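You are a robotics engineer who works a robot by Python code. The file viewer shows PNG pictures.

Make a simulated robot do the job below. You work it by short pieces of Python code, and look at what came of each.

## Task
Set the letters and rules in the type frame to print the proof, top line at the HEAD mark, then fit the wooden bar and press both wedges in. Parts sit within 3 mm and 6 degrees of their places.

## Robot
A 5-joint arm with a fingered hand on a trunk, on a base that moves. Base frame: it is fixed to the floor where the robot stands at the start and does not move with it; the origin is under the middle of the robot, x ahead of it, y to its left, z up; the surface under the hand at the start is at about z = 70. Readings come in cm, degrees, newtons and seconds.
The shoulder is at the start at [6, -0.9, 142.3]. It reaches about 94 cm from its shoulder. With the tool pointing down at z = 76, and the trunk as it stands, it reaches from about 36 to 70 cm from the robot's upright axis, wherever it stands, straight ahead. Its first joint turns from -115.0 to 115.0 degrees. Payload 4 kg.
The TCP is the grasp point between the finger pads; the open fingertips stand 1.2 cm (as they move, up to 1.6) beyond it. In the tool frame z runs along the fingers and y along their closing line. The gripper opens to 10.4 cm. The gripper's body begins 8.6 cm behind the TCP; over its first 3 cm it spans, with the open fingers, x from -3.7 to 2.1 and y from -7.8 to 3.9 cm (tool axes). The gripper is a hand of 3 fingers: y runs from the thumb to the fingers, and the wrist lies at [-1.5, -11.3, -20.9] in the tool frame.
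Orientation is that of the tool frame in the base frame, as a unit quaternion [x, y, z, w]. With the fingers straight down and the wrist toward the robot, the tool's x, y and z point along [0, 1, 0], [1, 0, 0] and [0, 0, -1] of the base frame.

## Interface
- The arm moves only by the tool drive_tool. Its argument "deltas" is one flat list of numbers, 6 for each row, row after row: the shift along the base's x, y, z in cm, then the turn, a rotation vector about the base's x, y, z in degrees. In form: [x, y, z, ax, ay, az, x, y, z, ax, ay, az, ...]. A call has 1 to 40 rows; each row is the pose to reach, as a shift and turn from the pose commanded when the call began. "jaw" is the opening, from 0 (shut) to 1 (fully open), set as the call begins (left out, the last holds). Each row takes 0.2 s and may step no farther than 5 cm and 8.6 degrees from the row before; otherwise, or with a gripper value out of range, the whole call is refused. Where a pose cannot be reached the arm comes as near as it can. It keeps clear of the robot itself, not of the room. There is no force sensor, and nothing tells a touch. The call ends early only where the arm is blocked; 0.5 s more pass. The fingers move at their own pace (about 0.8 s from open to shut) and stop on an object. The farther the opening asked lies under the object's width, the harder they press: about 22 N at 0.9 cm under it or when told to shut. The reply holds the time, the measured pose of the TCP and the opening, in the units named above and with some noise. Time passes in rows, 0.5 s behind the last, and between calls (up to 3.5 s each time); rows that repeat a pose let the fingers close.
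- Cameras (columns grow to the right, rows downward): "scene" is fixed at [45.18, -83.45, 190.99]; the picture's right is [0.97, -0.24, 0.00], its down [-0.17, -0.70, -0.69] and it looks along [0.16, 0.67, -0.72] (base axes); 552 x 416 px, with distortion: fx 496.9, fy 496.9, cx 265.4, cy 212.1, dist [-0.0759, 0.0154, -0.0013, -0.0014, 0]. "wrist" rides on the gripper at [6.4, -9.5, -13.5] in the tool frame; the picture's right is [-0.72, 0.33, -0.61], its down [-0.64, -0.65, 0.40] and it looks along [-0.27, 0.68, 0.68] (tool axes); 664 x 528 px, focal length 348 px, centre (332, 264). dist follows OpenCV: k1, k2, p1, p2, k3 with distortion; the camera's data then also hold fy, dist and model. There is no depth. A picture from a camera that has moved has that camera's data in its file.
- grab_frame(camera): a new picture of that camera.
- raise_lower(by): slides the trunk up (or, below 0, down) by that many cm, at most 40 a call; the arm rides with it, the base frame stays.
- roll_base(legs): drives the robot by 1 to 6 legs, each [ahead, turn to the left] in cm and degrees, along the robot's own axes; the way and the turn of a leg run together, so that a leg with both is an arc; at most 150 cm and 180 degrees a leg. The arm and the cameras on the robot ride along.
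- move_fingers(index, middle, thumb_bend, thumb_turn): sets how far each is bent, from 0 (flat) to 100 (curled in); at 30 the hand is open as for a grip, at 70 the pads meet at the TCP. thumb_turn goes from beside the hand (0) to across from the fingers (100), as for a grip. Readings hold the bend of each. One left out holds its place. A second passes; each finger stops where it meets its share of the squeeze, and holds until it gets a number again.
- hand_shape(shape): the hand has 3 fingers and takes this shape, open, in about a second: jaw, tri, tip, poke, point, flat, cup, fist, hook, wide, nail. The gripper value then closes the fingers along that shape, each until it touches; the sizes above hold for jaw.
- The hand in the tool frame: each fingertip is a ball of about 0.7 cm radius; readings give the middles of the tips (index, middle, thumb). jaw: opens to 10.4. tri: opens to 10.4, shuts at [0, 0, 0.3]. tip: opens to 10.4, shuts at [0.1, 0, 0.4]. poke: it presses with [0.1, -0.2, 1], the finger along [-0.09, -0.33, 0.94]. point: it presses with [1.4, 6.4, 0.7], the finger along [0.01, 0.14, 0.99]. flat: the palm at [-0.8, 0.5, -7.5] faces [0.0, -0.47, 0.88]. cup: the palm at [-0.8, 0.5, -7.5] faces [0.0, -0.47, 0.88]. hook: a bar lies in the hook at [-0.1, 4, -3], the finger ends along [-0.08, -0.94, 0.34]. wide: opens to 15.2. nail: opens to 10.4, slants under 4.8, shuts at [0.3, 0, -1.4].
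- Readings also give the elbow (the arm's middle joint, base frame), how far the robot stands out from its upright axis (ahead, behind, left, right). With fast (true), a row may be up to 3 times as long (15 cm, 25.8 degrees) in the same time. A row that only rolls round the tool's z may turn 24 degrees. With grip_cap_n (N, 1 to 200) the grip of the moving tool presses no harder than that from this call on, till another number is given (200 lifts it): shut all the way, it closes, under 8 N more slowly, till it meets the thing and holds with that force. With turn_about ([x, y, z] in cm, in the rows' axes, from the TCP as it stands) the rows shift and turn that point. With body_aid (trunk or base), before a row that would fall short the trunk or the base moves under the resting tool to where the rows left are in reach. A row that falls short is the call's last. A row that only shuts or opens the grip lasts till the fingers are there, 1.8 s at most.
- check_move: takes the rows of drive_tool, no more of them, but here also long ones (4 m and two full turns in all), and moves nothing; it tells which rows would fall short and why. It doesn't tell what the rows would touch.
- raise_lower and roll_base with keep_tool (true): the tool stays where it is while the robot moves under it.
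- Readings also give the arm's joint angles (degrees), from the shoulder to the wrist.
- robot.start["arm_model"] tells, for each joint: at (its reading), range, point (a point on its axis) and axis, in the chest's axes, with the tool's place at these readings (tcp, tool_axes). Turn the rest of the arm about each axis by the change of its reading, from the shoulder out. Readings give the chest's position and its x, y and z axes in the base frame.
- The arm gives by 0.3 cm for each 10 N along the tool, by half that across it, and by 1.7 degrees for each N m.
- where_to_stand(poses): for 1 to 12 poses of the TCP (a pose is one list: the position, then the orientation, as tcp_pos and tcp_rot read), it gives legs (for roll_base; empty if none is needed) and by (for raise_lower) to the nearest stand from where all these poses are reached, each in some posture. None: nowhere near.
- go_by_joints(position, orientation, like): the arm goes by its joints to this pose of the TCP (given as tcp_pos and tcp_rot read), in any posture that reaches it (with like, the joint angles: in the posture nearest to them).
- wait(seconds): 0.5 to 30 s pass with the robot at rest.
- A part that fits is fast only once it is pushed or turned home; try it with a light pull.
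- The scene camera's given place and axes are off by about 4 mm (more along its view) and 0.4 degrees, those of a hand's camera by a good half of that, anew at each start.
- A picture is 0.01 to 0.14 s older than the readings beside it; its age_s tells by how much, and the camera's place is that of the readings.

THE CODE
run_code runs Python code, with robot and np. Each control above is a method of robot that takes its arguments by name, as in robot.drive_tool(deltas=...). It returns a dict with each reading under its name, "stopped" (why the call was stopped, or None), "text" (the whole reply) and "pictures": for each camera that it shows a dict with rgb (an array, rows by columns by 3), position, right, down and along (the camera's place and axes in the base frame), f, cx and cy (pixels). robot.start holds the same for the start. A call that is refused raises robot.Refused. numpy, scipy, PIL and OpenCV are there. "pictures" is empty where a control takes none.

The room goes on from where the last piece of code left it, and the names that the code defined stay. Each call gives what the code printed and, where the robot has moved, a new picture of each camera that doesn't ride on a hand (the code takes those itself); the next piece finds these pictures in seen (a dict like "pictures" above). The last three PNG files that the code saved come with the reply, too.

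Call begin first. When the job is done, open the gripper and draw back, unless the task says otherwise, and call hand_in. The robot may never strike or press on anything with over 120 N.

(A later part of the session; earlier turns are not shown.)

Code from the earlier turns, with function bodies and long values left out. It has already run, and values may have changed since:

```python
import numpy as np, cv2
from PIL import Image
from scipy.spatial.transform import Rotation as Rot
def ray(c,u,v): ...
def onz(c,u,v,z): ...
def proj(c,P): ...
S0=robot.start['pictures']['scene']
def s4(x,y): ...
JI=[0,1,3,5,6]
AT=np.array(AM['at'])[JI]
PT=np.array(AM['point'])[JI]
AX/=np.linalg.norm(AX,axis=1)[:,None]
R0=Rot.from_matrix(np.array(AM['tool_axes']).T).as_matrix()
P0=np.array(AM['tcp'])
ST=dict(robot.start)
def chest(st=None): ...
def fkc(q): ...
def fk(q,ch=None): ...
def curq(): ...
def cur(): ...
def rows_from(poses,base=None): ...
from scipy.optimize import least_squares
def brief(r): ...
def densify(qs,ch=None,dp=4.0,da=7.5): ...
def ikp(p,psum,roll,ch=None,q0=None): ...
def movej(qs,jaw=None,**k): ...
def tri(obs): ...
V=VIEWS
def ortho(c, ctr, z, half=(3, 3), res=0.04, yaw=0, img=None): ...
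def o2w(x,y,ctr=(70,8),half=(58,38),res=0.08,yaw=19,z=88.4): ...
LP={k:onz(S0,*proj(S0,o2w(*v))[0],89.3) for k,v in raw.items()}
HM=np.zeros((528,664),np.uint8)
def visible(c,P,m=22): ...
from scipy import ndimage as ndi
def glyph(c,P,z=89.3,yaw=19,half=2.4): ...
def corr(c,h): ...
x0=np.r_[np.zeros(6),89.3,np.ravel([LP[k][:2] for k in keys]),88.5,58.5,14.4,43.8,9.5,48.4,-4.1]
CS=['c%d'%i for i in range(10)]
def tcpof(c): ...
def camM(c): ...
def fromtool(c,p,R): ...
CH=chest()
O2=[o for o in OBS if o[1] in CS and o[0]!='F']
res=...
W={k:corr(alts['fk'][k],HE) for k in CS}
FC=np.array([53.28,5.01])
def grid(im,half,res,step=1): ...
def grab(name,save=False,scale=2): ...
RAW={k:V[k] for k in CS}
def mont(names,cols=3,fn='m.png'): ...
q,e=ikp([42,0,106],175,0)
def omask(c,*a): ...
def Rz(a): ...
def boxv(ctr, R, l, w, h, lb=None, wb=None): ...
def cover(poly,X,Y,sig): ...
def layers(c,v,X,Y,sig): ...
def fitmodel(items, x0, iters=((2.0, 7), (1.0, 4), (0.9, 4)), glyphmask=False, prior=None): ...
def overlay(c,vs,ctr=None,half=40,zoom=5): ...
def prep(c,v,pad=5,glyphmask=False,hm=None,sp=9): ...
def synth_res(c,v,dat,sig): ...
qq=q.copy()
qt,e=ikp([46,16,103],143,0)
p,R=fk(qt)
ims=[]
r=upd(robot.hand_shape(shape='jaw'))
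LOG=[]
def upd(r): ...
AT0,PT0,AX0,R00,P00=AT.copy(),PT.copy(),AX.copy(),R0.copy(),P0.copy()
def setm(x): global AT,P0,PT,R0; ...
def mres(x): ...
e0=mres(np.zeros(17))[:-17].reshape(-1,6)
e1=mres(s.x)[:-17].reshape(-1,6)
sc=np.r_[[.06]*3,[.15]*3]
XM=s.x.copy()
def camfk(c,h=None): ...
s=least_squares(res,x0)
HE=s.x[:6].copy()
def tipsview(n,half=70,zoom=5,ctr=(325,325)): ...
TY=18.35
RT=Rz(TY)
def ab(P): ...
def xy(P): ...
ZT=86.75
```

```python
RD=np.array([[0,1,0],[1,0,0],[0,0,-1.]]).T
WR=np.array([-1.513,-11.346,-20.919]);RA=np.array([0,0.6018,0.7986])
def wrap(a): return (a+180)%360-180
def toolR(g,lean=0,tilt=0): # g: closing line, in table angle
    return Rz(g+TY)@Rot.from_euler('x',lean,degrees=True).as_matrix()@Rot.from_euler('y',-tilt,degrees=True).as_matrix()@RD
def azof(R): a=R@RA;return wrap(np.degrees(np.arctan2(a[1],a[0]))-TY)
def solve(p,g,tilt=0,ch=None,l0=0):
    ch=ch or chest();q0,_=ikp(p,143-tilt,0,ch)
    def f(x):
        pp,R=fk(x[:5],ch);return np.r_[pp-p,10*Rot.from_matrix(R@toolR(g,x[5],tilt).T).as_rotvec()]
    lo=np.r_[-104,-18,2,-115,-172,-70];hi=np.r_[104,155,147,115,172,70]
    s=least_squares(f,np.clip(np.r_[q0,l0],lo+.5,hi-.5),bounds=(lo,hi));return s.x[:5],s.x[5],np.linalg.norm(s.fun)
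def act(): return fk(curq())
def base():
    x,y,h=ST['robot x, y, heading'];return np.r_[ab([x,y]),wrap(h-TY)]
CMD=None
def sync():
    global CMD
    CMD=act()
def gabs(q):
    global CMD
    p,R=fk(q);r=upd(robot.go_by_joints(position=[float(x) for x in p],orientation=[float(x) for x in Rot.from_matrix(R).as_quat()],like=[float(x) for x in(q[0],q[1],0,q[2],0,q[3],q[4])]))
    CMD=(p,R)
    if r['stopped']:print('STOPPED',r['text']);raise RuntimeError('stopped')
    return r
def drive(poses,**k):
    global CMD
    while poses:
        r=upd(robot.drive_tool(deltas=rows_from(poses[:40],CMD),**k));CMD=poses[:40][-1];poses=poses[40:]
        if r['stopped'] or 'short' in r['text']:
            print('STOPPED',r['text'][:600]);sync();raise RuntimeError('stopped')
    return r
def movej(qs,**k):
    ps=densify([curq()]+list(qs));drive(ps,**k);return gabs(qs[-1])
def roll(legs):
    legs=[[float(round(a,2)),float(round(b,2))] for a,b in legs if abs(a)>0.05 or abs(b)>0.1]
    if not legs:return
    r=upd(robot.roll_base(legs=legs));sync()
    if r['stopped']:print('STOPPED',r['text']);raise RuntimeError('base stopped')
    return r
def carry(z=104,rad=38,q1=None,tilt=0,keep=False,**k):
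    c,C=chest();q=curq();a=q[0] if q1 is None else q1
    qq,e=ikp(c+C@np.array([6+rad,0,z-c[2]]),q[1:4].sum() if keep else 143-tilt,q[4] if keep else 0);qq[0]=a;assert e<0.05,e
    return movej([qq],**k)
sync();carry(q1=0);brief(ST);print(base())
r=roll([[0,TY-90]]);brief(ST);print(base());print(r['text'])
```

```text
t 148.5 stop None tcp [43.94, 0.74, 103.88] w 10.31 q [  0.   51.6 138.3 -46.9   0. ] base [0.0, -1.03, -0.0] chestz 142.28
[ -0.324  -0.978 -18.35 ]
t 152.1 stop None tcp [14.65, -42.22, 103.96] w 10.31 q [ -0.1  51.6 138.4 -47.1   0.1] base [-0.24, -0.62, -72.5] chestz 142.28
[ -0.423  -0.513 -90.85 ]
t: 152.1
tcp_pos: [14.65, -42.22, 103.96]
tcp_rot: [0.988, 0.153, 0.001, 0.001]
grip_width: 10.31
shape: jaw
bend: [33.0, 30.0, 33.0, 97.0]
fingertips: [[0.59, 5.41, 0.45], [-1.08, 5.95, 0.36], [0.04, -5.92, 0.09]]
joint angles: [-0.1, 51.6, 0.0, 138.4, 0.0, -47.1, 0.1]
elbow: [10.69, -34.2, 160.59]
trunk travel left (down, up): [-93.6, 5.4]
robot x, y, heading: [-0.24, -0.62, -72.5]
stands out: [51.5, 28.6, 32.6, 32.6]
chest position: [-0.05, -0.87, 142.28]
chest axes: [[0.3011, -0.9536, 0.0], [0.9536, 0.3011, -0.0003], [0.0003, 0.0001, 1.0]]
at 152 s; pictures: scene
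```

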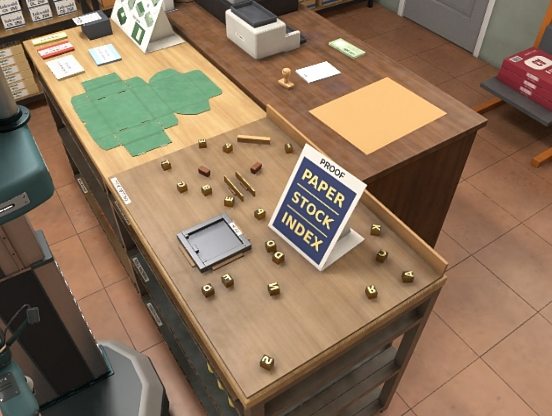

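```python
ZF=88.75
# frame coordinates: a toward HEAD, b to the left, origin at the middle
FE=[('a',7.66,-7,7),('a',-7.66,-7,7),('b',7.14,-7.5,7.5),('b',-7.14,-7.5,7.5),('a',6.12,-5.5,5.5),('b',5.63,-4.9,6),('b',-5.63,-4.9,6),('a',-6.11,1.3,4.7),('a',-6.11,-4.7,-1.3),('b',2.54,6.3,7.5),('b',-2.54,6.3,7.5)]
FR=np.array([52.15,-12.0,0.0])
def f2w(a,b,z,F=None):
    F=FR if F is None else F;t=np.radians(F[2]);a=np.asarray(a,float);b=np.asarray(b,float)
    A=F[0]+a*np.cos(t)-b*np.sin(t);B=F[1]+a*np.sin(t)+b*np.cos(t)
    return np.stack(np.broadcast_arrays(A,B,z),-1)@RT.T
def w2f(P,F=None):
    F=FR if F is None else F;v=ab(P)-[F[0],F[1],0];return Rz(-F[2])@v
HM2=HM.copy();cv2.fillPoly(HM2,[np.array([(298,305),(305,280),(335,235),(400,200),(400,430),(330,415),(280,395),(275,350),(320,340)])],255)
def fitframe(c,F0=None,hm=None,edges=None,verbose=False,win=0.45):
    F=(FR if F0 is None else F0).copy();hm=HM2 if hm is None else hm;img=c['rgb'].astype(np.float32)
    for wn in(win,0.22):
        rows=[];t=np.arange(-wn-.1,wn+.1,0.02)
        for ei,(ax,v,lo,hi) in enumerate(edges or FE):
            n=max(1,int(round((hi-lo)/1.0)))
            for i in range(n):
                sm=lo+(hi-lo)*(i+np.linspace(0.05,.95,8))/n;T,Sg=np.meshgrid(v+t,sm)
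                P=f2w(T,Sg,ZF,F) if ax=='a' else f2w(Sg,T,ZF,F)
                px=proj(c,P.reshape(-1,3)).astype(np.float32)
                if px.min()<2 or px[:,0].max()>661 or px[:,1].max()>525 or hm[px[:,1].astype(int),px[:,0].astype(int)].any():continue
                pr=cv2.remap(img,px[:,0].reshape(T.shape),px[:,1].reshape(T.shape),cv2.INTER_CUBIC).mean(0)
                g=np.linalg.norm(ndi.gaussian_filter1d(pr,1.5,axis=0,order=1),axis=1)[5:-5];j=np.argmax(g)
                if j in(0,len(g)-1) or g[j]<1.0:continue
                w_=np.clip(g-0.6*g[j],0,None)*(np.abs(np.arange(len(g))-j)<7);d=(t[5:-5]*w_).sum()/w_.sum();m=sm.mean()
                rows.append(([1,0,-m*np.pi/180] if ax=='a' else [0,1,m*np.pi/180])+[d,ei])
        rows=np.array(rows)
        if len(rows)<5:return F,None
        s=least_squares(lambda x:np.r_[rows[:,:3]@x-rows[:,3],0.02*x[:2],0.05*x[2]],np.zeros(3),loss='cauchy',f_scale=0.04);F+=s.x
    e=s.fun[:-3];info=(int((rows[:,0]==1).sum()),int((rows[:,1]==1).sum()),round(float(np.median(np.abs(e))),3))
    if verbose:print({int(k):round(float(np.median(-e[rows[:,4]==k])),2) for k in np.unique(rows[:,4])})
    return F,info
for k in CS[:7]:print(k,*fitframe(W[k],verbose=True))
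carry(q1=-80)
for i,(p,ps_) in enumerate([([50,-20,98],175),([50,-15,96],143)]):
    q,e=ikp(xy(p),ps_,0);movej([q]);c=grab('d%d'%i);print(q,*fitframe(c,verbose=True))
mont(['d0','d1'],2)
```

```text
{0: 0.02, 1: -0.11, 2: -0.01, 3: 0.04, 4: 0.0, 5: 0.03, 6: -0.02, 7: -0.05, 8: -0.16, 9: -0.01, 10: -0.03}
c0 [ 52.261 -11.936   0.005] (44, 49, 0.025)
{0: -0.0, 1: 0.0, 2: -0.04, 3: 0.07, 4: 0.03, 5: 0.01, 6: 0.01, 7: -0.05, 8: -0.03, 9: -0.03, 10: -0.03}
c1 [ 52.231 -11.958   0.111] (41, 47, 0.023)
{0: -0.01, 1: 0.01, 2: -0.03, 3: -0.02, 4: 0.01, 5: 0.04, 6: 0.03, 7: -0.04, 9: -0.03, 10: -0.03}
c2 [ 52.238 -11.953   0.002] (28, 53, 0.028)
{0: -0.0, 1: -0.06, 2: -0.01, 3: -0.03, 4: 0.03, 5: 0.06, 6: 0.03, 7: 0.02, 8: 0.02, 9: -0.01, 10: -0.03}
c3 [ 52.158 -11.955  -0.264] (42, 52, 0.026)
{0: 0.05, 1: -0.01, 2: -0.01, 3: -0.05, 4: 0.03, 5: 0.05, 6: 0.02, 7: -0.03, 8: -0.01, 9: 0.01}
c4 [ 52.149 -12.02   -0.253] (30, 38, 0.025)
{0: 0.07, 1: -0.0, 2: -0.0, 3: -0.04, 4: 0.13, 5: 0.06, 6: 0.01, 7: -0.02, 8: -0.03, 9: -0.02, 10: -0.02}
c5 [ 52.17  -11.949   0.035] (30, 50, 0.021)
{0: 0.02, 1: -0.05, 2: -0.01, 4: 0.03, 5: 0.02, 6: 0.1, 7: -0.07, 8: -0.06, 9: -0.02, 10: -0.0}
c6 [ 52.17  -11.954   0.056] (40, 29, 0.026)
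STOPPED t: 154.6
tcp_pos: [38.98, -14.19, 104.01]
tcp_rot: [0.784, 0.62, -0.004, 0.0]
grip_width: 10.31
shape: jaw
bend: [33.0, 30.0, 33.0, 97.0]
fingertips: [[0.59, 5.41, 0.45], [-1.08, 5.95, 0.36], [0.04, -5.92, 0.09]]
joint angles: [-58.7, 51.4, 0.0, 138.3, 0.0, -46.6, -0.4]
elbow: [29.88, -13.36, 160.42]
out of reach, approached as far as the arm can: row 11 (row 11: the arm would meet the robot's body; short by 2.4 cm and 4.0 degrees)
joints allow a turn about the tool's z of: [0.0, 0.0]
trunk travel left (down, up): [-93.6, 5.4]
robot x, y, heading: [-0.24, -0.62, -72.4]
stands out: [29.9, 28.6,
Traceback (most recent call last):
  File "code25", line 36, in <module>
    carry(q1=-80)
    ~~~~~^^^^^^^^
  File "code24", line 45, in carry
    return movej([qq],**k)
  File "code24", line 35, in movej
    ps=densify([curq()]+list(qs));drive(ps,**k);return gabs(qs[-1])
                                  ~~~~~^^^^^^^^
  File "code24", line 32, in drive
    print('STOPPED',r['text'][:600]);sync();raise RuntimeError('stopped')
                                            ^^^^^^^^^^^^^^^^^^^^^^^^^^^^^
RuntimeError: stopped
at 155 s; pictures: scene
```

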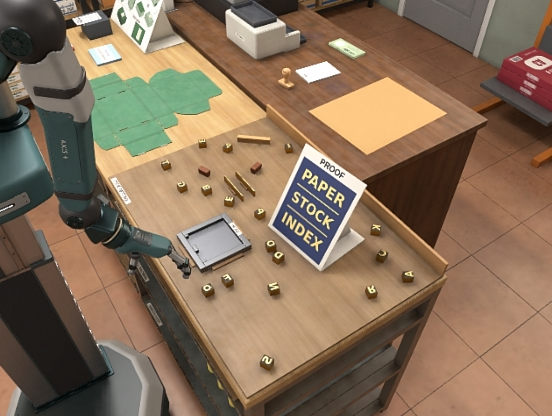

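```python
FR=np.array([52.2,-11.96,-0.03])
carry(rad=47);carry(rad=47,q1=-80)
for i,(p,ps_) in enumerate([([50,-20,98],175),([50,-15,96],143)]):
    q,e=ikp(xy(p),ps_,0);movej([q]);c=grab('d%d'%i);print(q,curq(),ST['chest position'],ST['robot x, y, heading'],ST['tcp_pos'],act()[0],*fitframe(c,verbose=True))
mont(['d0','d1'],2)
```

```text
{0: 0.01, 1: -0.04, 2: -0.02, 3: 0.05, 4: 0.02, 5: 0.01, 6: -0.01, 7: 0.1, 8: -0.07, 9: 0.0, 10: -0.03}
[-74.43   69.151  81.776  24.073   0.   ] [-74.5  69.3  81.4  24.4   0.2] [0.06, -0.82, 142.15] [-0.24, -0.62, -72.4] [53.85, -3.17, 97.88] [53.964 -3.103 97.877] [ 52.311 -11.925   0.008] (45, 53, 0.023)
{0: 0.04, 1: -0.07, 2: -0.02, 4: 0.01, 5: 0.03, 6: 0.08, 7: -0.1, 8: -0.1, 9: 0.0, 10: 0.01}
[-79.779  67.141 107.833 -31.974   0.   ] [-79.9  67.3 107.5 -31.7  -0.1] [0.06, -0.82, 142.15] [-0.25, -0.62, -72.4] [52.12, 1.42, 96.06] [52.258  1.619 95.91 ] [ 52.316 -11.917   0.158] (37, 28, 0.036)
at 162 s; pictures: scene, m.png
```

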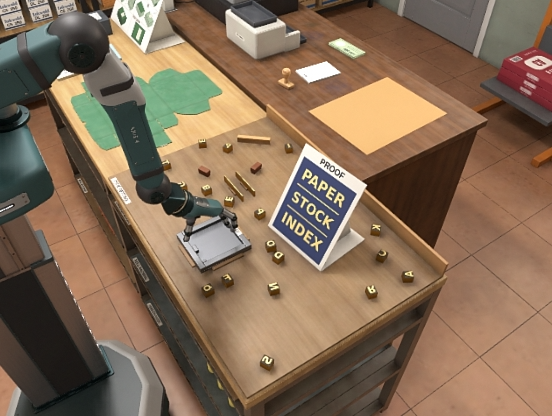

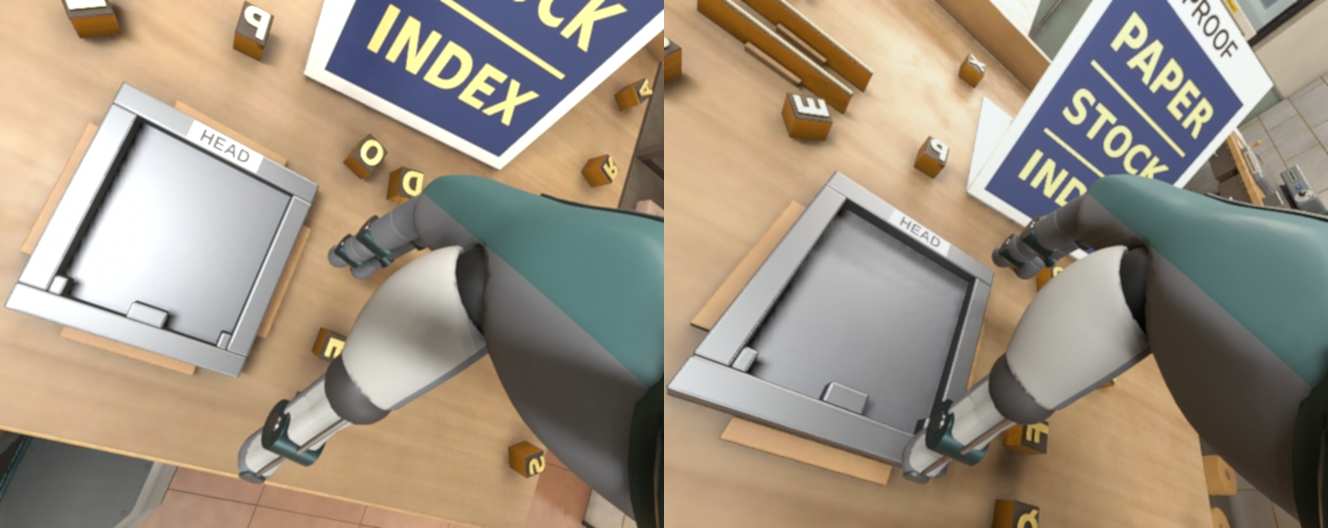

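```python
def shoulder(): c,C=chest();return ab(c+C@np.array([6,0,0]))[:2]
def bpose(): c,C=chest();return np.r_[ab(c)[:2],wrap(np.degrees(np.arctan2(C[1,0],C[0,0]))-TY)]
def u2(a): return np.array([np.cos(np.radians(a)),np.sin(np.radians(a))])
def tdist(P): return np.hypot(max(36.3-P[0],0),max(-54.5-P[1],0))
def segok(a,b,m=32.5): return all(tdist(a+(b-a)*t)>=m for t in np.linspace(0,1,30))
def legto(T,hfin=None):
    b=bpose();v=np.array(T)-b[:2];d=np.linalg.norm(v)
    if d<0.8:return
    a=np.degrees(np.arctan2(v[1],v[0]));hf=b[2] if hfin is None else hfin
    sg=min((1,-1),key=lambda s:abs(wrap(a+(s<0)*180-b[2]))+abs(wrap(hf-a-(s<0)*180))+(0 if -135<wrap(a+(s<0)*180)<135 else 500))
    a=wrap(a+(sg<0)*180);t=a-b[2]
    if abs(t)>0.4:roll([[0,t]])
    b=bpose();v=np.array(T)-b[:2];t=wrap(np.degrees(np.arctan2(v[1],v[0]))+(sg<0)*180-b[2])
    if abs(np.radians(t))*d>1.0 and abs(t)<20:roll([[0,t]])
    b=bpose();roll([[(np.array(T)-b[:2])@u2(b[2]),0]])
def goto(T,h):
    b=bpose();T=np.array(T,float);assert tdist(T)>=31,tdist(T)
    if not segok(b[:2],T,min(32.5,tdist(T)-.1,tdist(b)-.1)):
        for wp in([2,-89.],[-3,-93.]):
            wp=np.array(wp)
            if segok(b[:2],wp,min(32.5,tdist(b)-.1)) and segok(wp,T,min(32.5,tdist(T)-.1)):break
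        else: raise RuntimeError('no way')
        legto(wp,h)
    legto(T,h)
    t=h-bpose()[2]
    if abs(t)>0.5:roll([[0,t]])
def chestat(T,h,z):
    return np.r_[xy(T),z],Rz(h+TY)
def plan(p,R,dmin=36,dmax=60,dpref=42,clear=34.5,q1max=92):
    w=ab(p+R@WR)[:2];az=azof(R);b=bpose();best=None
    for d in np.arange(dmin,dmax+.01,0.5):
        for h in list(np.arange(-120,121,5.))+[b[2]]:
            if abs(wrap(az-h))>q1max:continue
            T=w-d*u2(az)-6*u2(h)
            if tdist(T)<clear or T[0]<-35 or T[1]<-112 or T[1]>75:continue
            v=T-b[:2];L=np.linalg.norm(v)
            if L<0.8:turn=abs(h-b[2])
            else:
                a=np.degrees(np.arctan2(v[1],v[0]));turn=min(abs(wrap(a+k-b[2]))+abs(wrap(h-a-k)) for k in(0,180))+10
            cost=turn*0.1+abs(d-dpref)*0.6+L*0.02
            if best is None or cost<best[0]:best=(cost,T,h,d)
    return best
def lateral(p,R):
    w=ab(p+R@WR)[:2];az=azof(R);v=shoulder()-w;return v@u2(az+90),-v@u2(az)
def trim(p,R,tol=0.6):
    az=azof(R)
    for i in range(3):
        e,d=lateral(p,R)
        if abs(e)<tol:break
        b=bpose();s_=u2(b[2])@u2(az+90)
        if abs(s_)>0.55 and tdist(b[:2]-e/s_*u2(b[2]))>=min(33,tdist(b)-.3):roll([[-e/s_,0]])
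        else:
            ts=[t for t in np.arange(-40,40.1,.5) if abs(wrap(az-b[2]-t))<98]
            t=min(ts,key=lambda t:abs(e+6*(u2(b[2]+t)-u2(b[2]))@u2(az+90))+.002*abs(t));roll([[0,t]])
    return lateral(p,R)
def stand(p,R,z=104,**k):
    e,d=lateral(p,R)
    if abs(e)<2.5 and k.get('dmin',36)-1<=d<=k.get('dmax',60) and abs(wrap(azof(R)-bpose()[2]))<96:
        if abs(e)>0.6:carry(z,47,keep=True)
        return trim(p,R)
    pl=plan(p,R,**k);assert pl,'no stand'
    _,T,h,d=pl
    carry(z,47,keep=True)
    if abs(h-bpose()[2])>25 or not segok(bpose()[:2],T) or abs(wrap(np.degrees(np.arctan2(*(T-bpose()[:2])[::-1]))-bpose()[2]+90)%180-90)>25: carry(z,47,q1=0,keep=True)
    goto(T,h);return trim(p,R)
LL,LW,LH=2.48,2.14,2.14
ZL=88.89
def lverts(x,z=ZL): return boxv(xy([x[0],x[1],z]),Rz(x[2]+TY),LL,LW,LH)
def fitletter(cs,x0,z=ZL,hm=None):
    global HM
    old=HM;HM=HM if hm is None else hm
    try:
        f=lambda x:lverts([x[0],x[1],x[2]*10],z)
        x,e=fitmodel([(c,f) for c in cs],[x0[0],x0[1],x0[2]/10],iters=((1.8,6),(1.1,4),(0.9,4)),glyphmask=True)
    finally:HM=old
    return np.array([x[0],x[1],x[2]*10]),e
def lookat(P,name,h=10,psum=172,off=7,back=0):
    # P in table coordinates; the hand goes to the right of it
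    S=shoulder();az=np.degrees(np.arctan2(*(np.array(P[:2])-S)[::-1]))
    t=np.array(P[:2])-off*u2(az+90)-back*u2(az);q,e=ikp(xy([t[0],t[1],ZT+h]),psum,0);assert e<.05 and abs(q[0])<104,(q,e)
    movej([q]);return grab(name)
carry(104,47,keep=True)
print(stand(xy([54.6,24.2,88]),toolR(-3)),bpose())
lookat([54.6,24.2],'e0',h=11);lookat([64,17],'e1',h=11,back=2);lookat([70,24],'e2',h=11,back=4,psum=165);lookat([70,6],'e3',h=12,back=5,psum=165)
mont(['e0','e1','e2','e3'],2)
```

```text
(np.float64(-0.4446952267852798), np.float64(41.83661116585251)) [  1.908  31.006 -94.977]
at 176 s; pictures: scene, m.png
```

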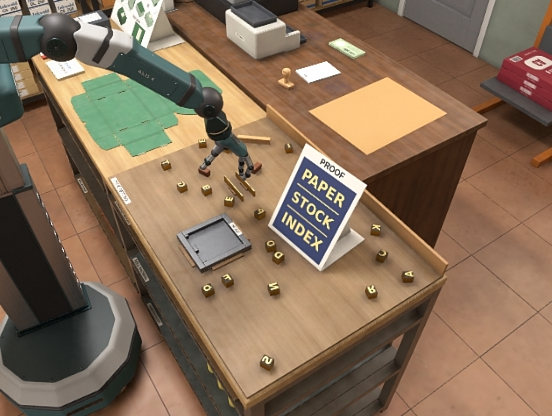

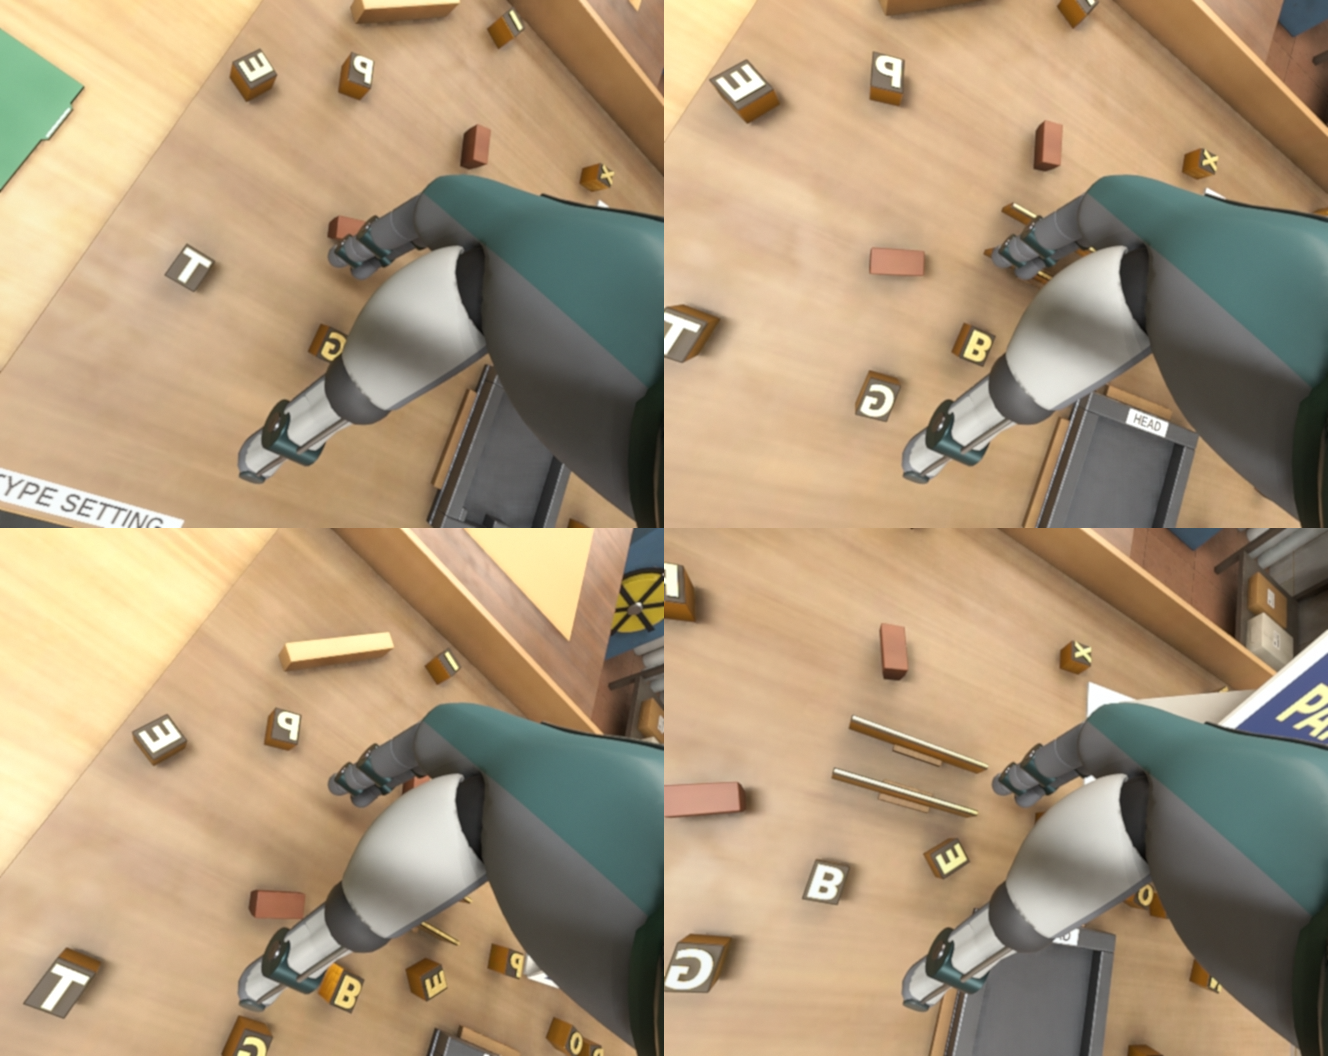

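```python
OBJ={}
ims=[]
for k,x0_,vs in [('T',[54.6,24.2,-3],['e0']),('E2',[69.3,27.4,-25],['e1','e2']),('P2',[75.3,20.7,18],['e1','e2']),('X',[85.9,-9.2,20],['e3']),('I',[91.8,10,70],['e2']),('E1',[63.3,-1.1,-46],['e3'])]:
    x,e=fitletter([W[n] for n in vs],x0_);OBJ[k]=x;print(k,x,e);ims.append(overlay(W[vs[-1]],[lverts(x)],half=32))
def wv(x): return boxv(xy([x[0],x[1],x[2]]),Rz(x[3]*10+TY),x[4],x[5],x[2]-ZT,None,x[6])
for k,x0_,vs in [('W1',[63.3,14.8,88.6,-6.5,3.5,1.65,1.5],['e1','e2','c7','c8']),('W2',[77.8,7.6,88.6,1.5,3.5,1.65,1.5],['e1','e3','e0'])]:
    x,e=fitmodel([(W[n],wv) for n in vs],x0_,iters=((2,7),(1.1,4),(0.9,4)));print(k,x,e);OBJ[k]=x
    ims+=[overlay(W[n],[wv(x)],half=32) for n in vs[:3]]
mont(ims,4,'a.png')
def bv(x): return boxv(xy([x[0],x[1],x[2]]),Rz(x[3]*10+TY),x[4],x[5],x[2]-ZT)
ims=[]
for k,x0_,vs in [('BAR',[85,20.1,88.6,-4.1,11,1.7],['e2','c8','h_tip']),('R1',[67.4,3,89.1,9,11,0.5],['e3','c6','c7']),('R2',[71.4,3,89.1,9,11,0.5],['e3','c6','c7'])]:
    x,e=fitmodel([(W[n],bv) for n in vs],x0_,iters=((2,7),(1.1,4),(0.9,4)));print(k,x,e);OBJ[k]=x
    ims+=[overlay(W[n],[bv(x)],half=90,zoom=3) for n in vs[:3]]
mont(ims,3,'b.png')
```

```text
T [54.515 24.039 -2.502] 7.16739078363493
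E2 [ 69.347  27.542 -23.493] 10.11832534390173
P2 [75.363 20.708 19.539] 9.698283248109723
X [86.296 -9.651 16.177] 9.43435445758493
I [92.239  9.565 70.445] 4.94349348687543
E1 [ 63.358  -1.137 -46.731] 5.161467221529573
W1 [63.465 14.611 88.852 -6.841  3.471  1.724  1.318] 7.173014014206125
W2 [77.876  7.295 88.866  2.049  3.327  1.767  1.19 ] 8.972566054020175
BAR [85.342 20.038 88.325 -4.126 10.726  1.589] 14.5659410886469
R1 [67.319  3.068 89.052  8.992 10.948 -0.247] 12.779800403257235
R2 [71.398  3.069 88.966  8.988 10.973  0.253] 12.193850144437787
at 176 s; pictures: a.png, b.png
```

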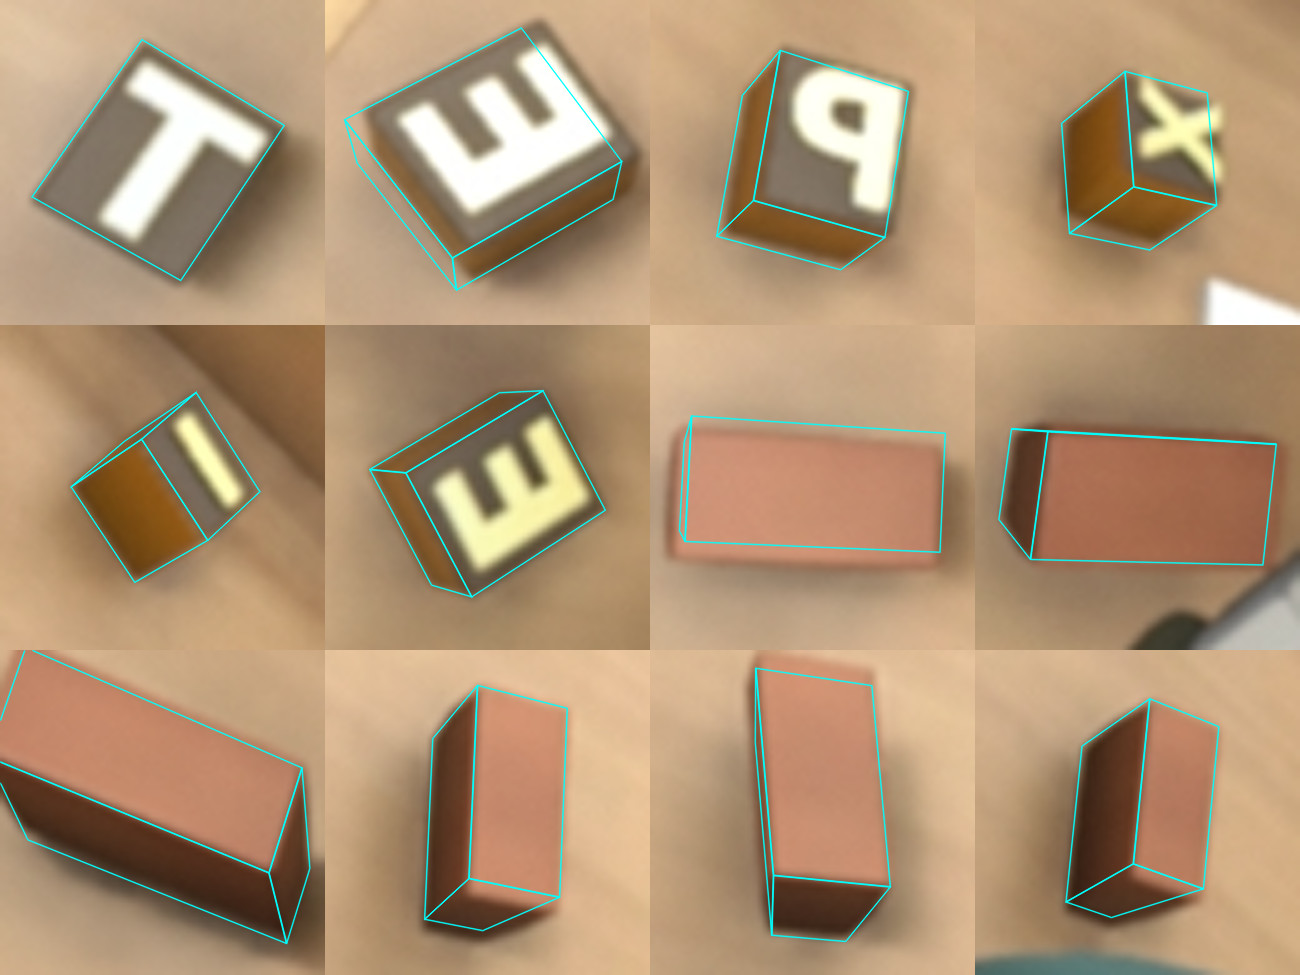

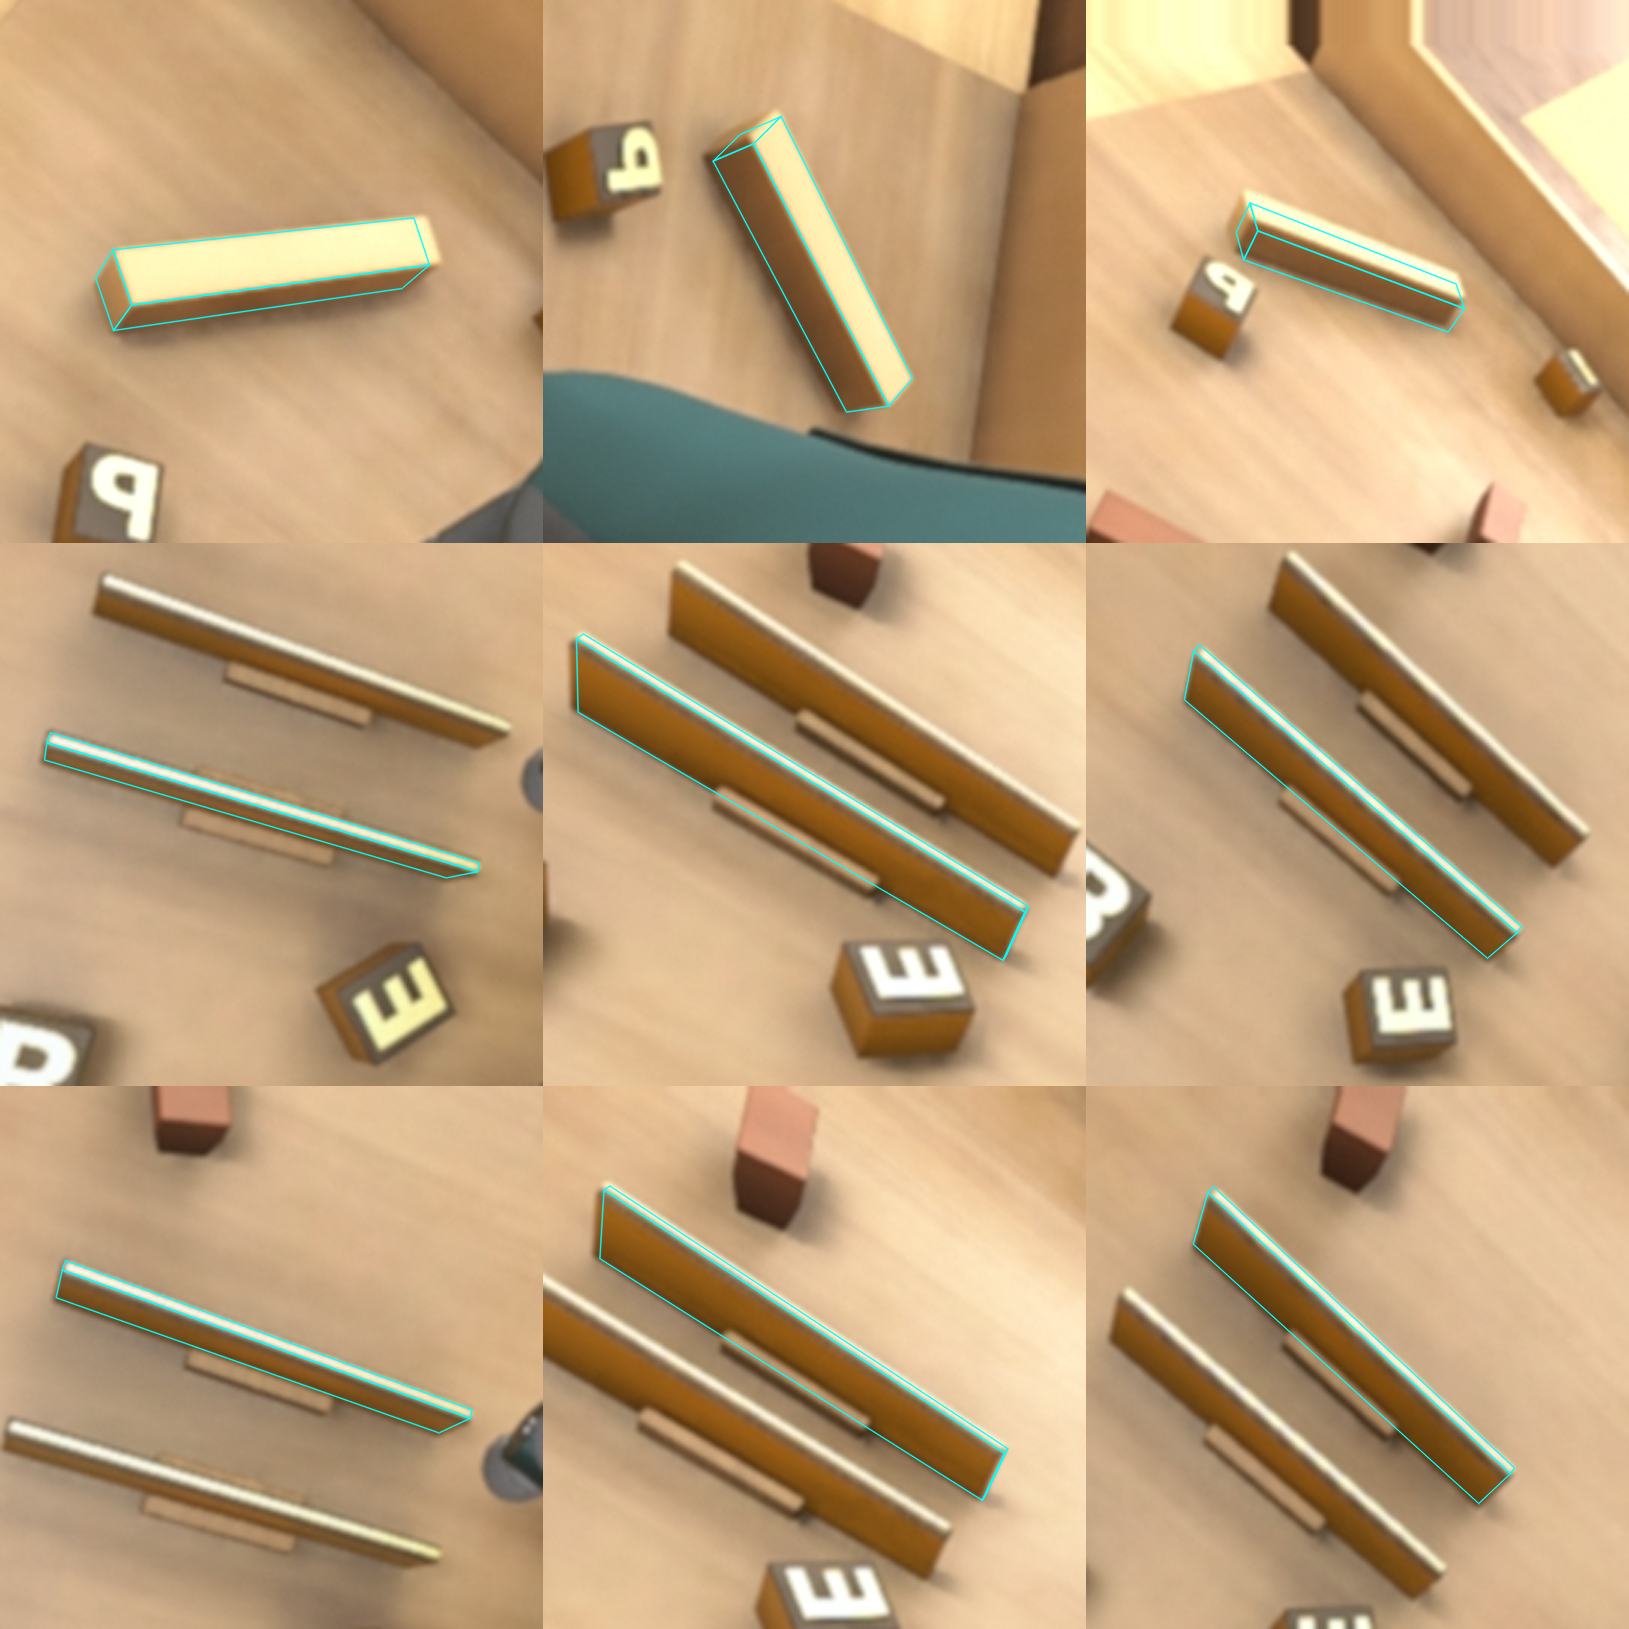

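```python
for k in('E2','P2'):
  for n in('e0','e1','e2'):
    print(k,n,fitletter([W[n]],OBJ[k])[0],fitletter([corr(RAW[n],HE)],OBJ[k])[0],RAW[n]['age_s'],RAW[n]['st']['chest position'])
_grab=grab
def grab(name,save=False,scale=2,wait=0.5):
    if wait:upd(robot.wait(seconds=wait))
    return _grab(name,save,scale)
def hover(P,g,tilt=0,**k):
    q,l,e=solve(xy(P),g,tilt);assert e<0.03,(q,l,e)
    movej([q],**k);return l
upd(robot.hand_shape(shape='tip'))
x=OBJ['T']
for h in(8,4):
    l=hover([x[0],x[1],ZL+h],x[2],jaw=0.4);c=grab('t%d'%h);y,e=fitletter([c],x,hm=HM2);print(l,y,e,ST['fingertips'])
mont(['t8','t4'],2)
```

```text
E2 e0 [ 69.404  27.461 -23.813] [ 69.514  27.421 -23.728] 0.031 [-7.98, 30.06, 142.27]
E2 e1 [ 69.337  27.545 -23.322] [ 69.364  27.461 -23.361] 0.023 [-7.93, 30.06, 142.27]
E2 e2 [ 69.598  27.448 -23.523] [ 69.643  27.393 -23.499] 0.043 [-7.73, 30.11, 142.27]
P2 e0 [75.23  20.73  21.747] [75.343 20.706 21.812] 0.031 [-7.98, 30.06, 142.27]
P2 e1 [75.206 20.785 21.52 ] [75.192 20.739 21.619] 0.023 [-7.93, 30.06, 142.27]
P2 e2 [75.479 20.668 21.316] [75.513 20.645 21.344] 0.043 [-7.73, 30.11, 142.27]
-0.13018834461690254 [54.634 23.957 -2.103] 5.523133872524816 [[-0.06, 2.71, 0.34], [-0.9, -0.32, -4.63], [-0.11, -2.86, 0.22]]
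-0.13216493717908023 [54.684 23.931 -2.092] 6.980163659922927 [[0.05, 2.85, 0.45], [-0.9, -0.32, -4.63], [-0.11, -2.86, 0.22]]
at 182 s; pictures: scene, m.png
```

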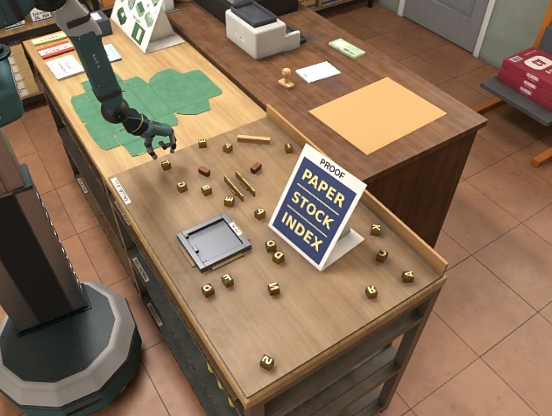

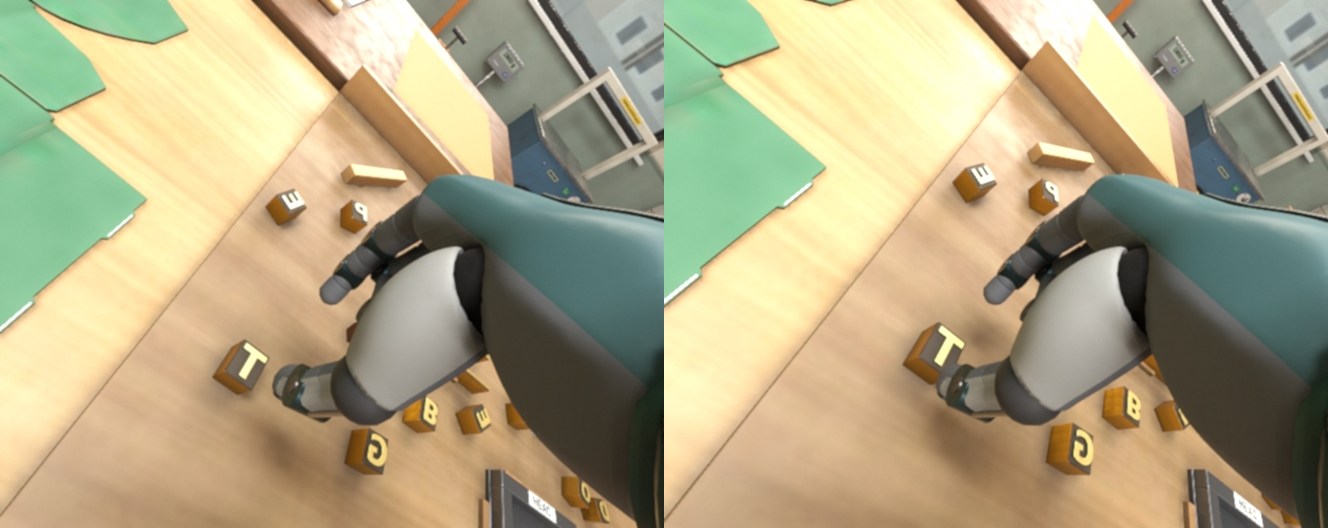

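```python
FROZ=None
def freeze():
    global FROZ
    C=np.array(ST['chest axes']).T;h=np.degrees(np.arctan2(C[1,0]-C[0,1],C[0,0]+C[1,1]))
    FROZ=(np.array(ST['chest position'][:2]),Rz(h))
def chest(st=None):
    if st is not None and st is not ST:
        if 'ch' in st:return st['ch']
        return np.array(st['chest position']),np.array(st['chest axes']).T
    return np.r_[FROZ[0],142.25+5.4-ST['trunk travel left (down, up)'][1]],FROZ[1]
def roll(legs):
    legs=[[float(round(a,2)),float(round(b,2))] for a,b in legs if abs(a)>0.05 or abs(b)>0.1]
    if not legs:return
    r=upd(robot.roll_base(legs=legs));freeze();sync()
    if r['stopped']:print('STOPPED',r['text']);raise RuntimeError('base stopped')
    return r
def grab(name,save=False,scale=2,wait=0.5):
    if wait:upd(robot.wait(seconds=wait))
    c=dict(robot.grab_frame(camera='wrist')['pictures']['wrist'])
    c['st']={k:ST[k] for k in('tcp_pos','tcp_rot','fingertips','robot x, y, heading','joint angles','chest position','chest axes','grip_width')};c['st']['ch']=chest()
    RAW[name]=c;d=camfk(c);d['tool']=act();W[name]=d
    if save: Image.fromarray(c['rgb']).resize((int(664*scale),int(528*scale)),Image.LANCZOS).save(name+'.png')
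    return d
def line(P,g,tilt=0,step=0.8,hold=1,**k):
    # straight move of the commanded pose to P (table coordinates)
    p1=xy(P);q,l,e=solve(p1,g,tilt,l0=0);assert e<0.03,(q,l,e)
    R1=toolR(g,l,tilt);p0,R0_=CMD;rv=Rot.from_matrix(R1@R0_.T).as_rotvec()
    n=max(1,int(np.ceil(np.linalg.norm(p1-p0)/step)),int(np.ceil(np.degrees(np.linalg.norm(rv))/4)))
    ps=[(p0+(p1-p0)*t,Rot.from_rotvec(rv*t).as_matrix()@R0_) for t in np.arange(1,n+1)/n]
    drive(ps+[ps[-1]]*hold,**k);return l
def grip(j,n=4,**k): return drive([CMD]*n,jaw=j,**k)
freeze();print(ST['chest position'],ST['trunk travel left (down, up)'])
hover([x[0],x[1],ZL+6],x[2],jaw=0.4);c=grab('t6');y,e=fitletter([c],x,hm=HM2);print(y,e,ab(act()[0])-ab(CMD[0]))
line([y[0],y[1],ZL+2.5],y[2]);print(ab(act()[0])-ab(CMD[0]))
line([y[0],y[1],88.3],y[2]);print(ab(act()[0])-ab(CMD[0]));grab('g0')
r=grip(0,n=6,grip_cap_n=8);print(r['grip_width'],r['fingertips'],r['bend']);grab('g1')
line([y[0],y[1],91.3],y[2]);print(ST['grip_width'],ST['fingertips']);grab('g2')
mont([overlay(W[n],[lverts(y,ZL+dz)],(318,335),60,5) for n,dz in(('g0',0),('g1',0),('g2',3))])
```

```text
[-7.75, 30.12, 142.27] [-93.6, 5.4]
[54.773 23.864 -2.07 ] 6.68520086070635 [0.212 0.063 0.023]
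[0.086 0.108 0.101]
[ 0.094  0.008 -0.08 ]
2.18 [[0.03, 1.53, 0.42], [-0.92, -0.39, -5.55], [0.04, -1.98, 0.24]] [63.0, 99.0, 61.0, 100.0]
2.15 [[0.03, 1.53, 0.42], [-0.88, -0.3, -5.87], [-0.03, -1.92, 0.35]]
at 192 s; pictures: scene, m.png
```

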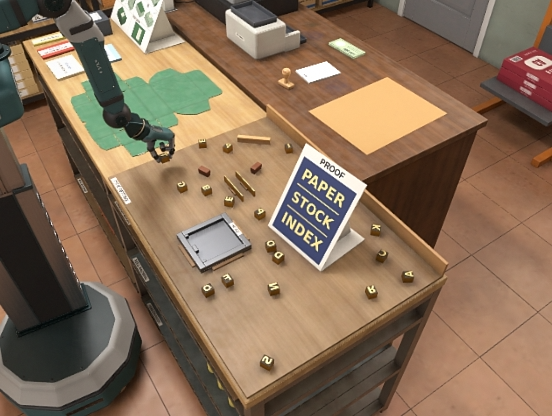

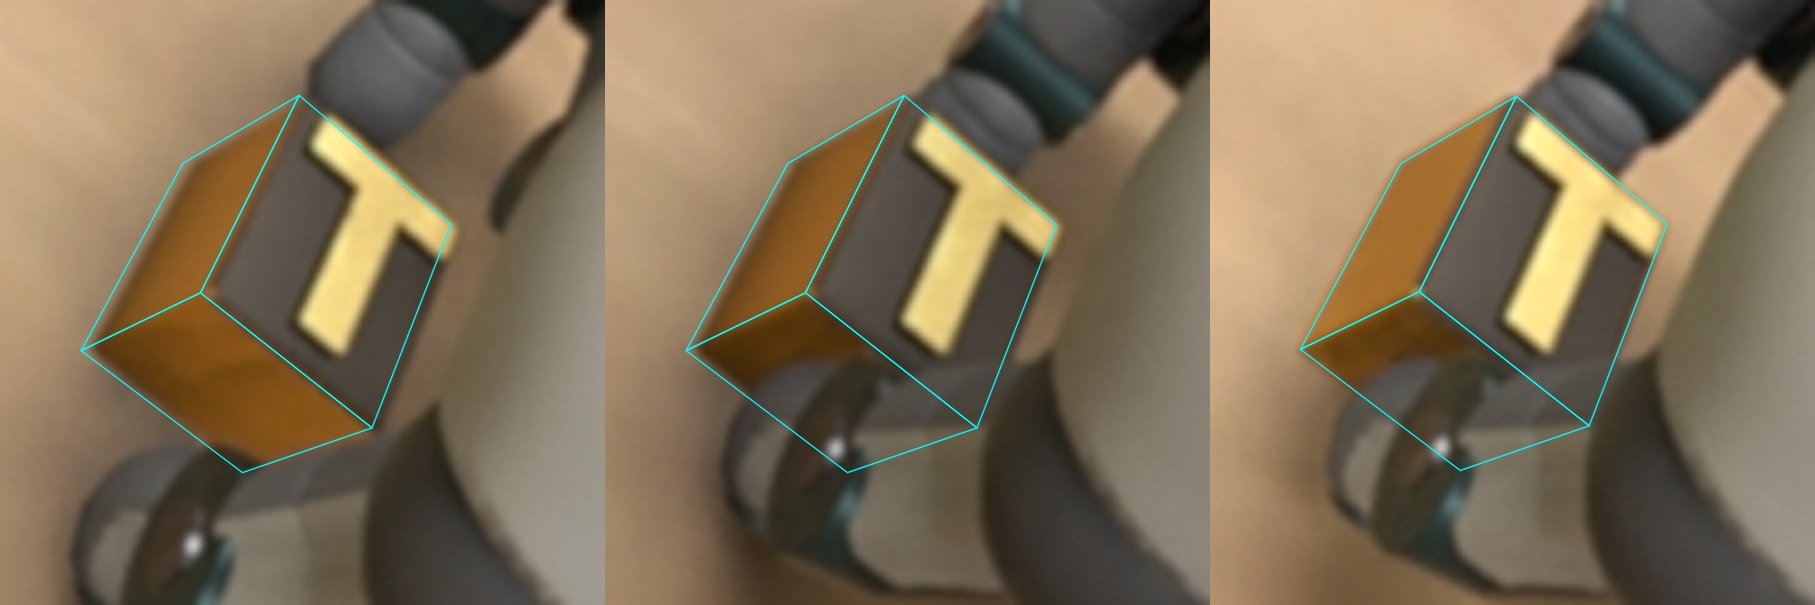

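```python
def polymask(*ps):
    m=HM.copy()
    for p in ps:cv2.fillPoly(m,[np.array(p,np.int32)],255)
    return m
HMG=polymask([(278,365),(285,349),(298,342),(314,341),(328,345),(345,342),(352,315),(379,285),(400,430),(330,415),(280,395)],[(316,296),(326,283),(345,235),(400,200),(379,290),(362,303),(341,316)])
HMO=polymask([(268,385),(275,366),(292,359),(310,359),(345,352),(352,320),(379,285),(400,430),(330,425),(275,410)],[(316,296),(318,283),(345,235),(400,200),(379,290),(350,303),(333,309)])
class usemask:
    def __init__(s,m):s.m=m
    def __enter__(s):
        global HM;s.o=HM;HM=s.m
    def __exit__(s,*a):
        global HM;HM=s.o
f=lambda x:boxv(xy([x[0],x[1],x[2]]),Rz(x[3]*10+TY),x[4],x[5],x[2]-ZT)
with usemask(HMO):print(fitmodel([(W[n],f) for n in('g0','t6','t8')],[y[0],y[1],ZL,y[2]/10,LL,LW],glyphmask=True))
def heldverts(T,tool,dims=None):
    p,R=tool;return boxv(p+R@T[0],R@T[1],*(dims or (LL,LW,LH)))
def fitheld(c,T0,dims=None,hm=None,sig=(.3,.3,.12,5,3,5),gm=True):
    # T0: (middle of top face, axes) in the tool frame
    def mk(x):return(T0[0]+x[:3],Rot.from_rotvec(np.radians(x[3:]*10)).as_matrix()@T0[1])
    sg=np.array(sig)*[1,1,1,.1,.1,.1]
    with usemask(HMG if hm is None else hm):
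        x,e=fitmodel([(c,lambda x:heldverts(mk(x),c['tool'],dims))],np.zeros(6),iters=((1.5,6),(1.0,4),(0.9,4)),glyphmask=gm,prior=lambda x:np.repeat(x/sg*8,6))
    return mk(x),x*[1,1,1,10,10,10],e
def intool(x,z,tool):
    p,R=tool;return R.T@(xy([x[0],x[1],z])-p),R.T@Rz(x[2]+TY)
y0,e=fitletter([W['g0']],y,hm=HMO);y1,e1=fitletter([W['g1']],y,hm=HMG);print(y0,e,y1,e1)
T0=intool(y1,ZL,W['g1']['tool']);print(T0[0])
T1,d,e=fitheld(W['g2'],T0);print(d,e)
line([y[0],y[1],88.3],y[2]);grab('g3');print(ab(act()[0]))
r=grip(0.29,n=5);print(r['grip_width'],r['fingertips']);grab('g4')
line([y[0],y[1],93],y[2]);c=grab('g5');y2,e=fitletter([c],y,hm=HM2);print(y2,e);OBJ['T']=y2
mont([overlay(W['g2'],[heldverts(T1,W['g2']['tool'])],(318,335),60,5)]+[overlay(W[n],[lverts(y1)],(318,335),60,5) for n in('g3','g4')])
```

```text
(array([54.743, 23.831, 88.824, -0.189,  2.389,  2.113]), np.float64(8.231726737634078))
[54.793 23.793 -2.028] 7.871442956967813 [54.808 23.816 -1.371] 6.688521312312875
[-0.065  0.002 -0.683]
[-0.037  0.09   0.14  -0.983 -0.926 -0.17 ] 6.769236230443429
[54.81  23.974 88.208]
3.09 [[-0.03, 2.17, 0.37], [-0.88, -0.4, -4.68], [0.04, -2.3, 0.32]]
[54.686 24.022 -1.504] 6.05718729461451
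at 198 s; pictures: scene, m.png
```

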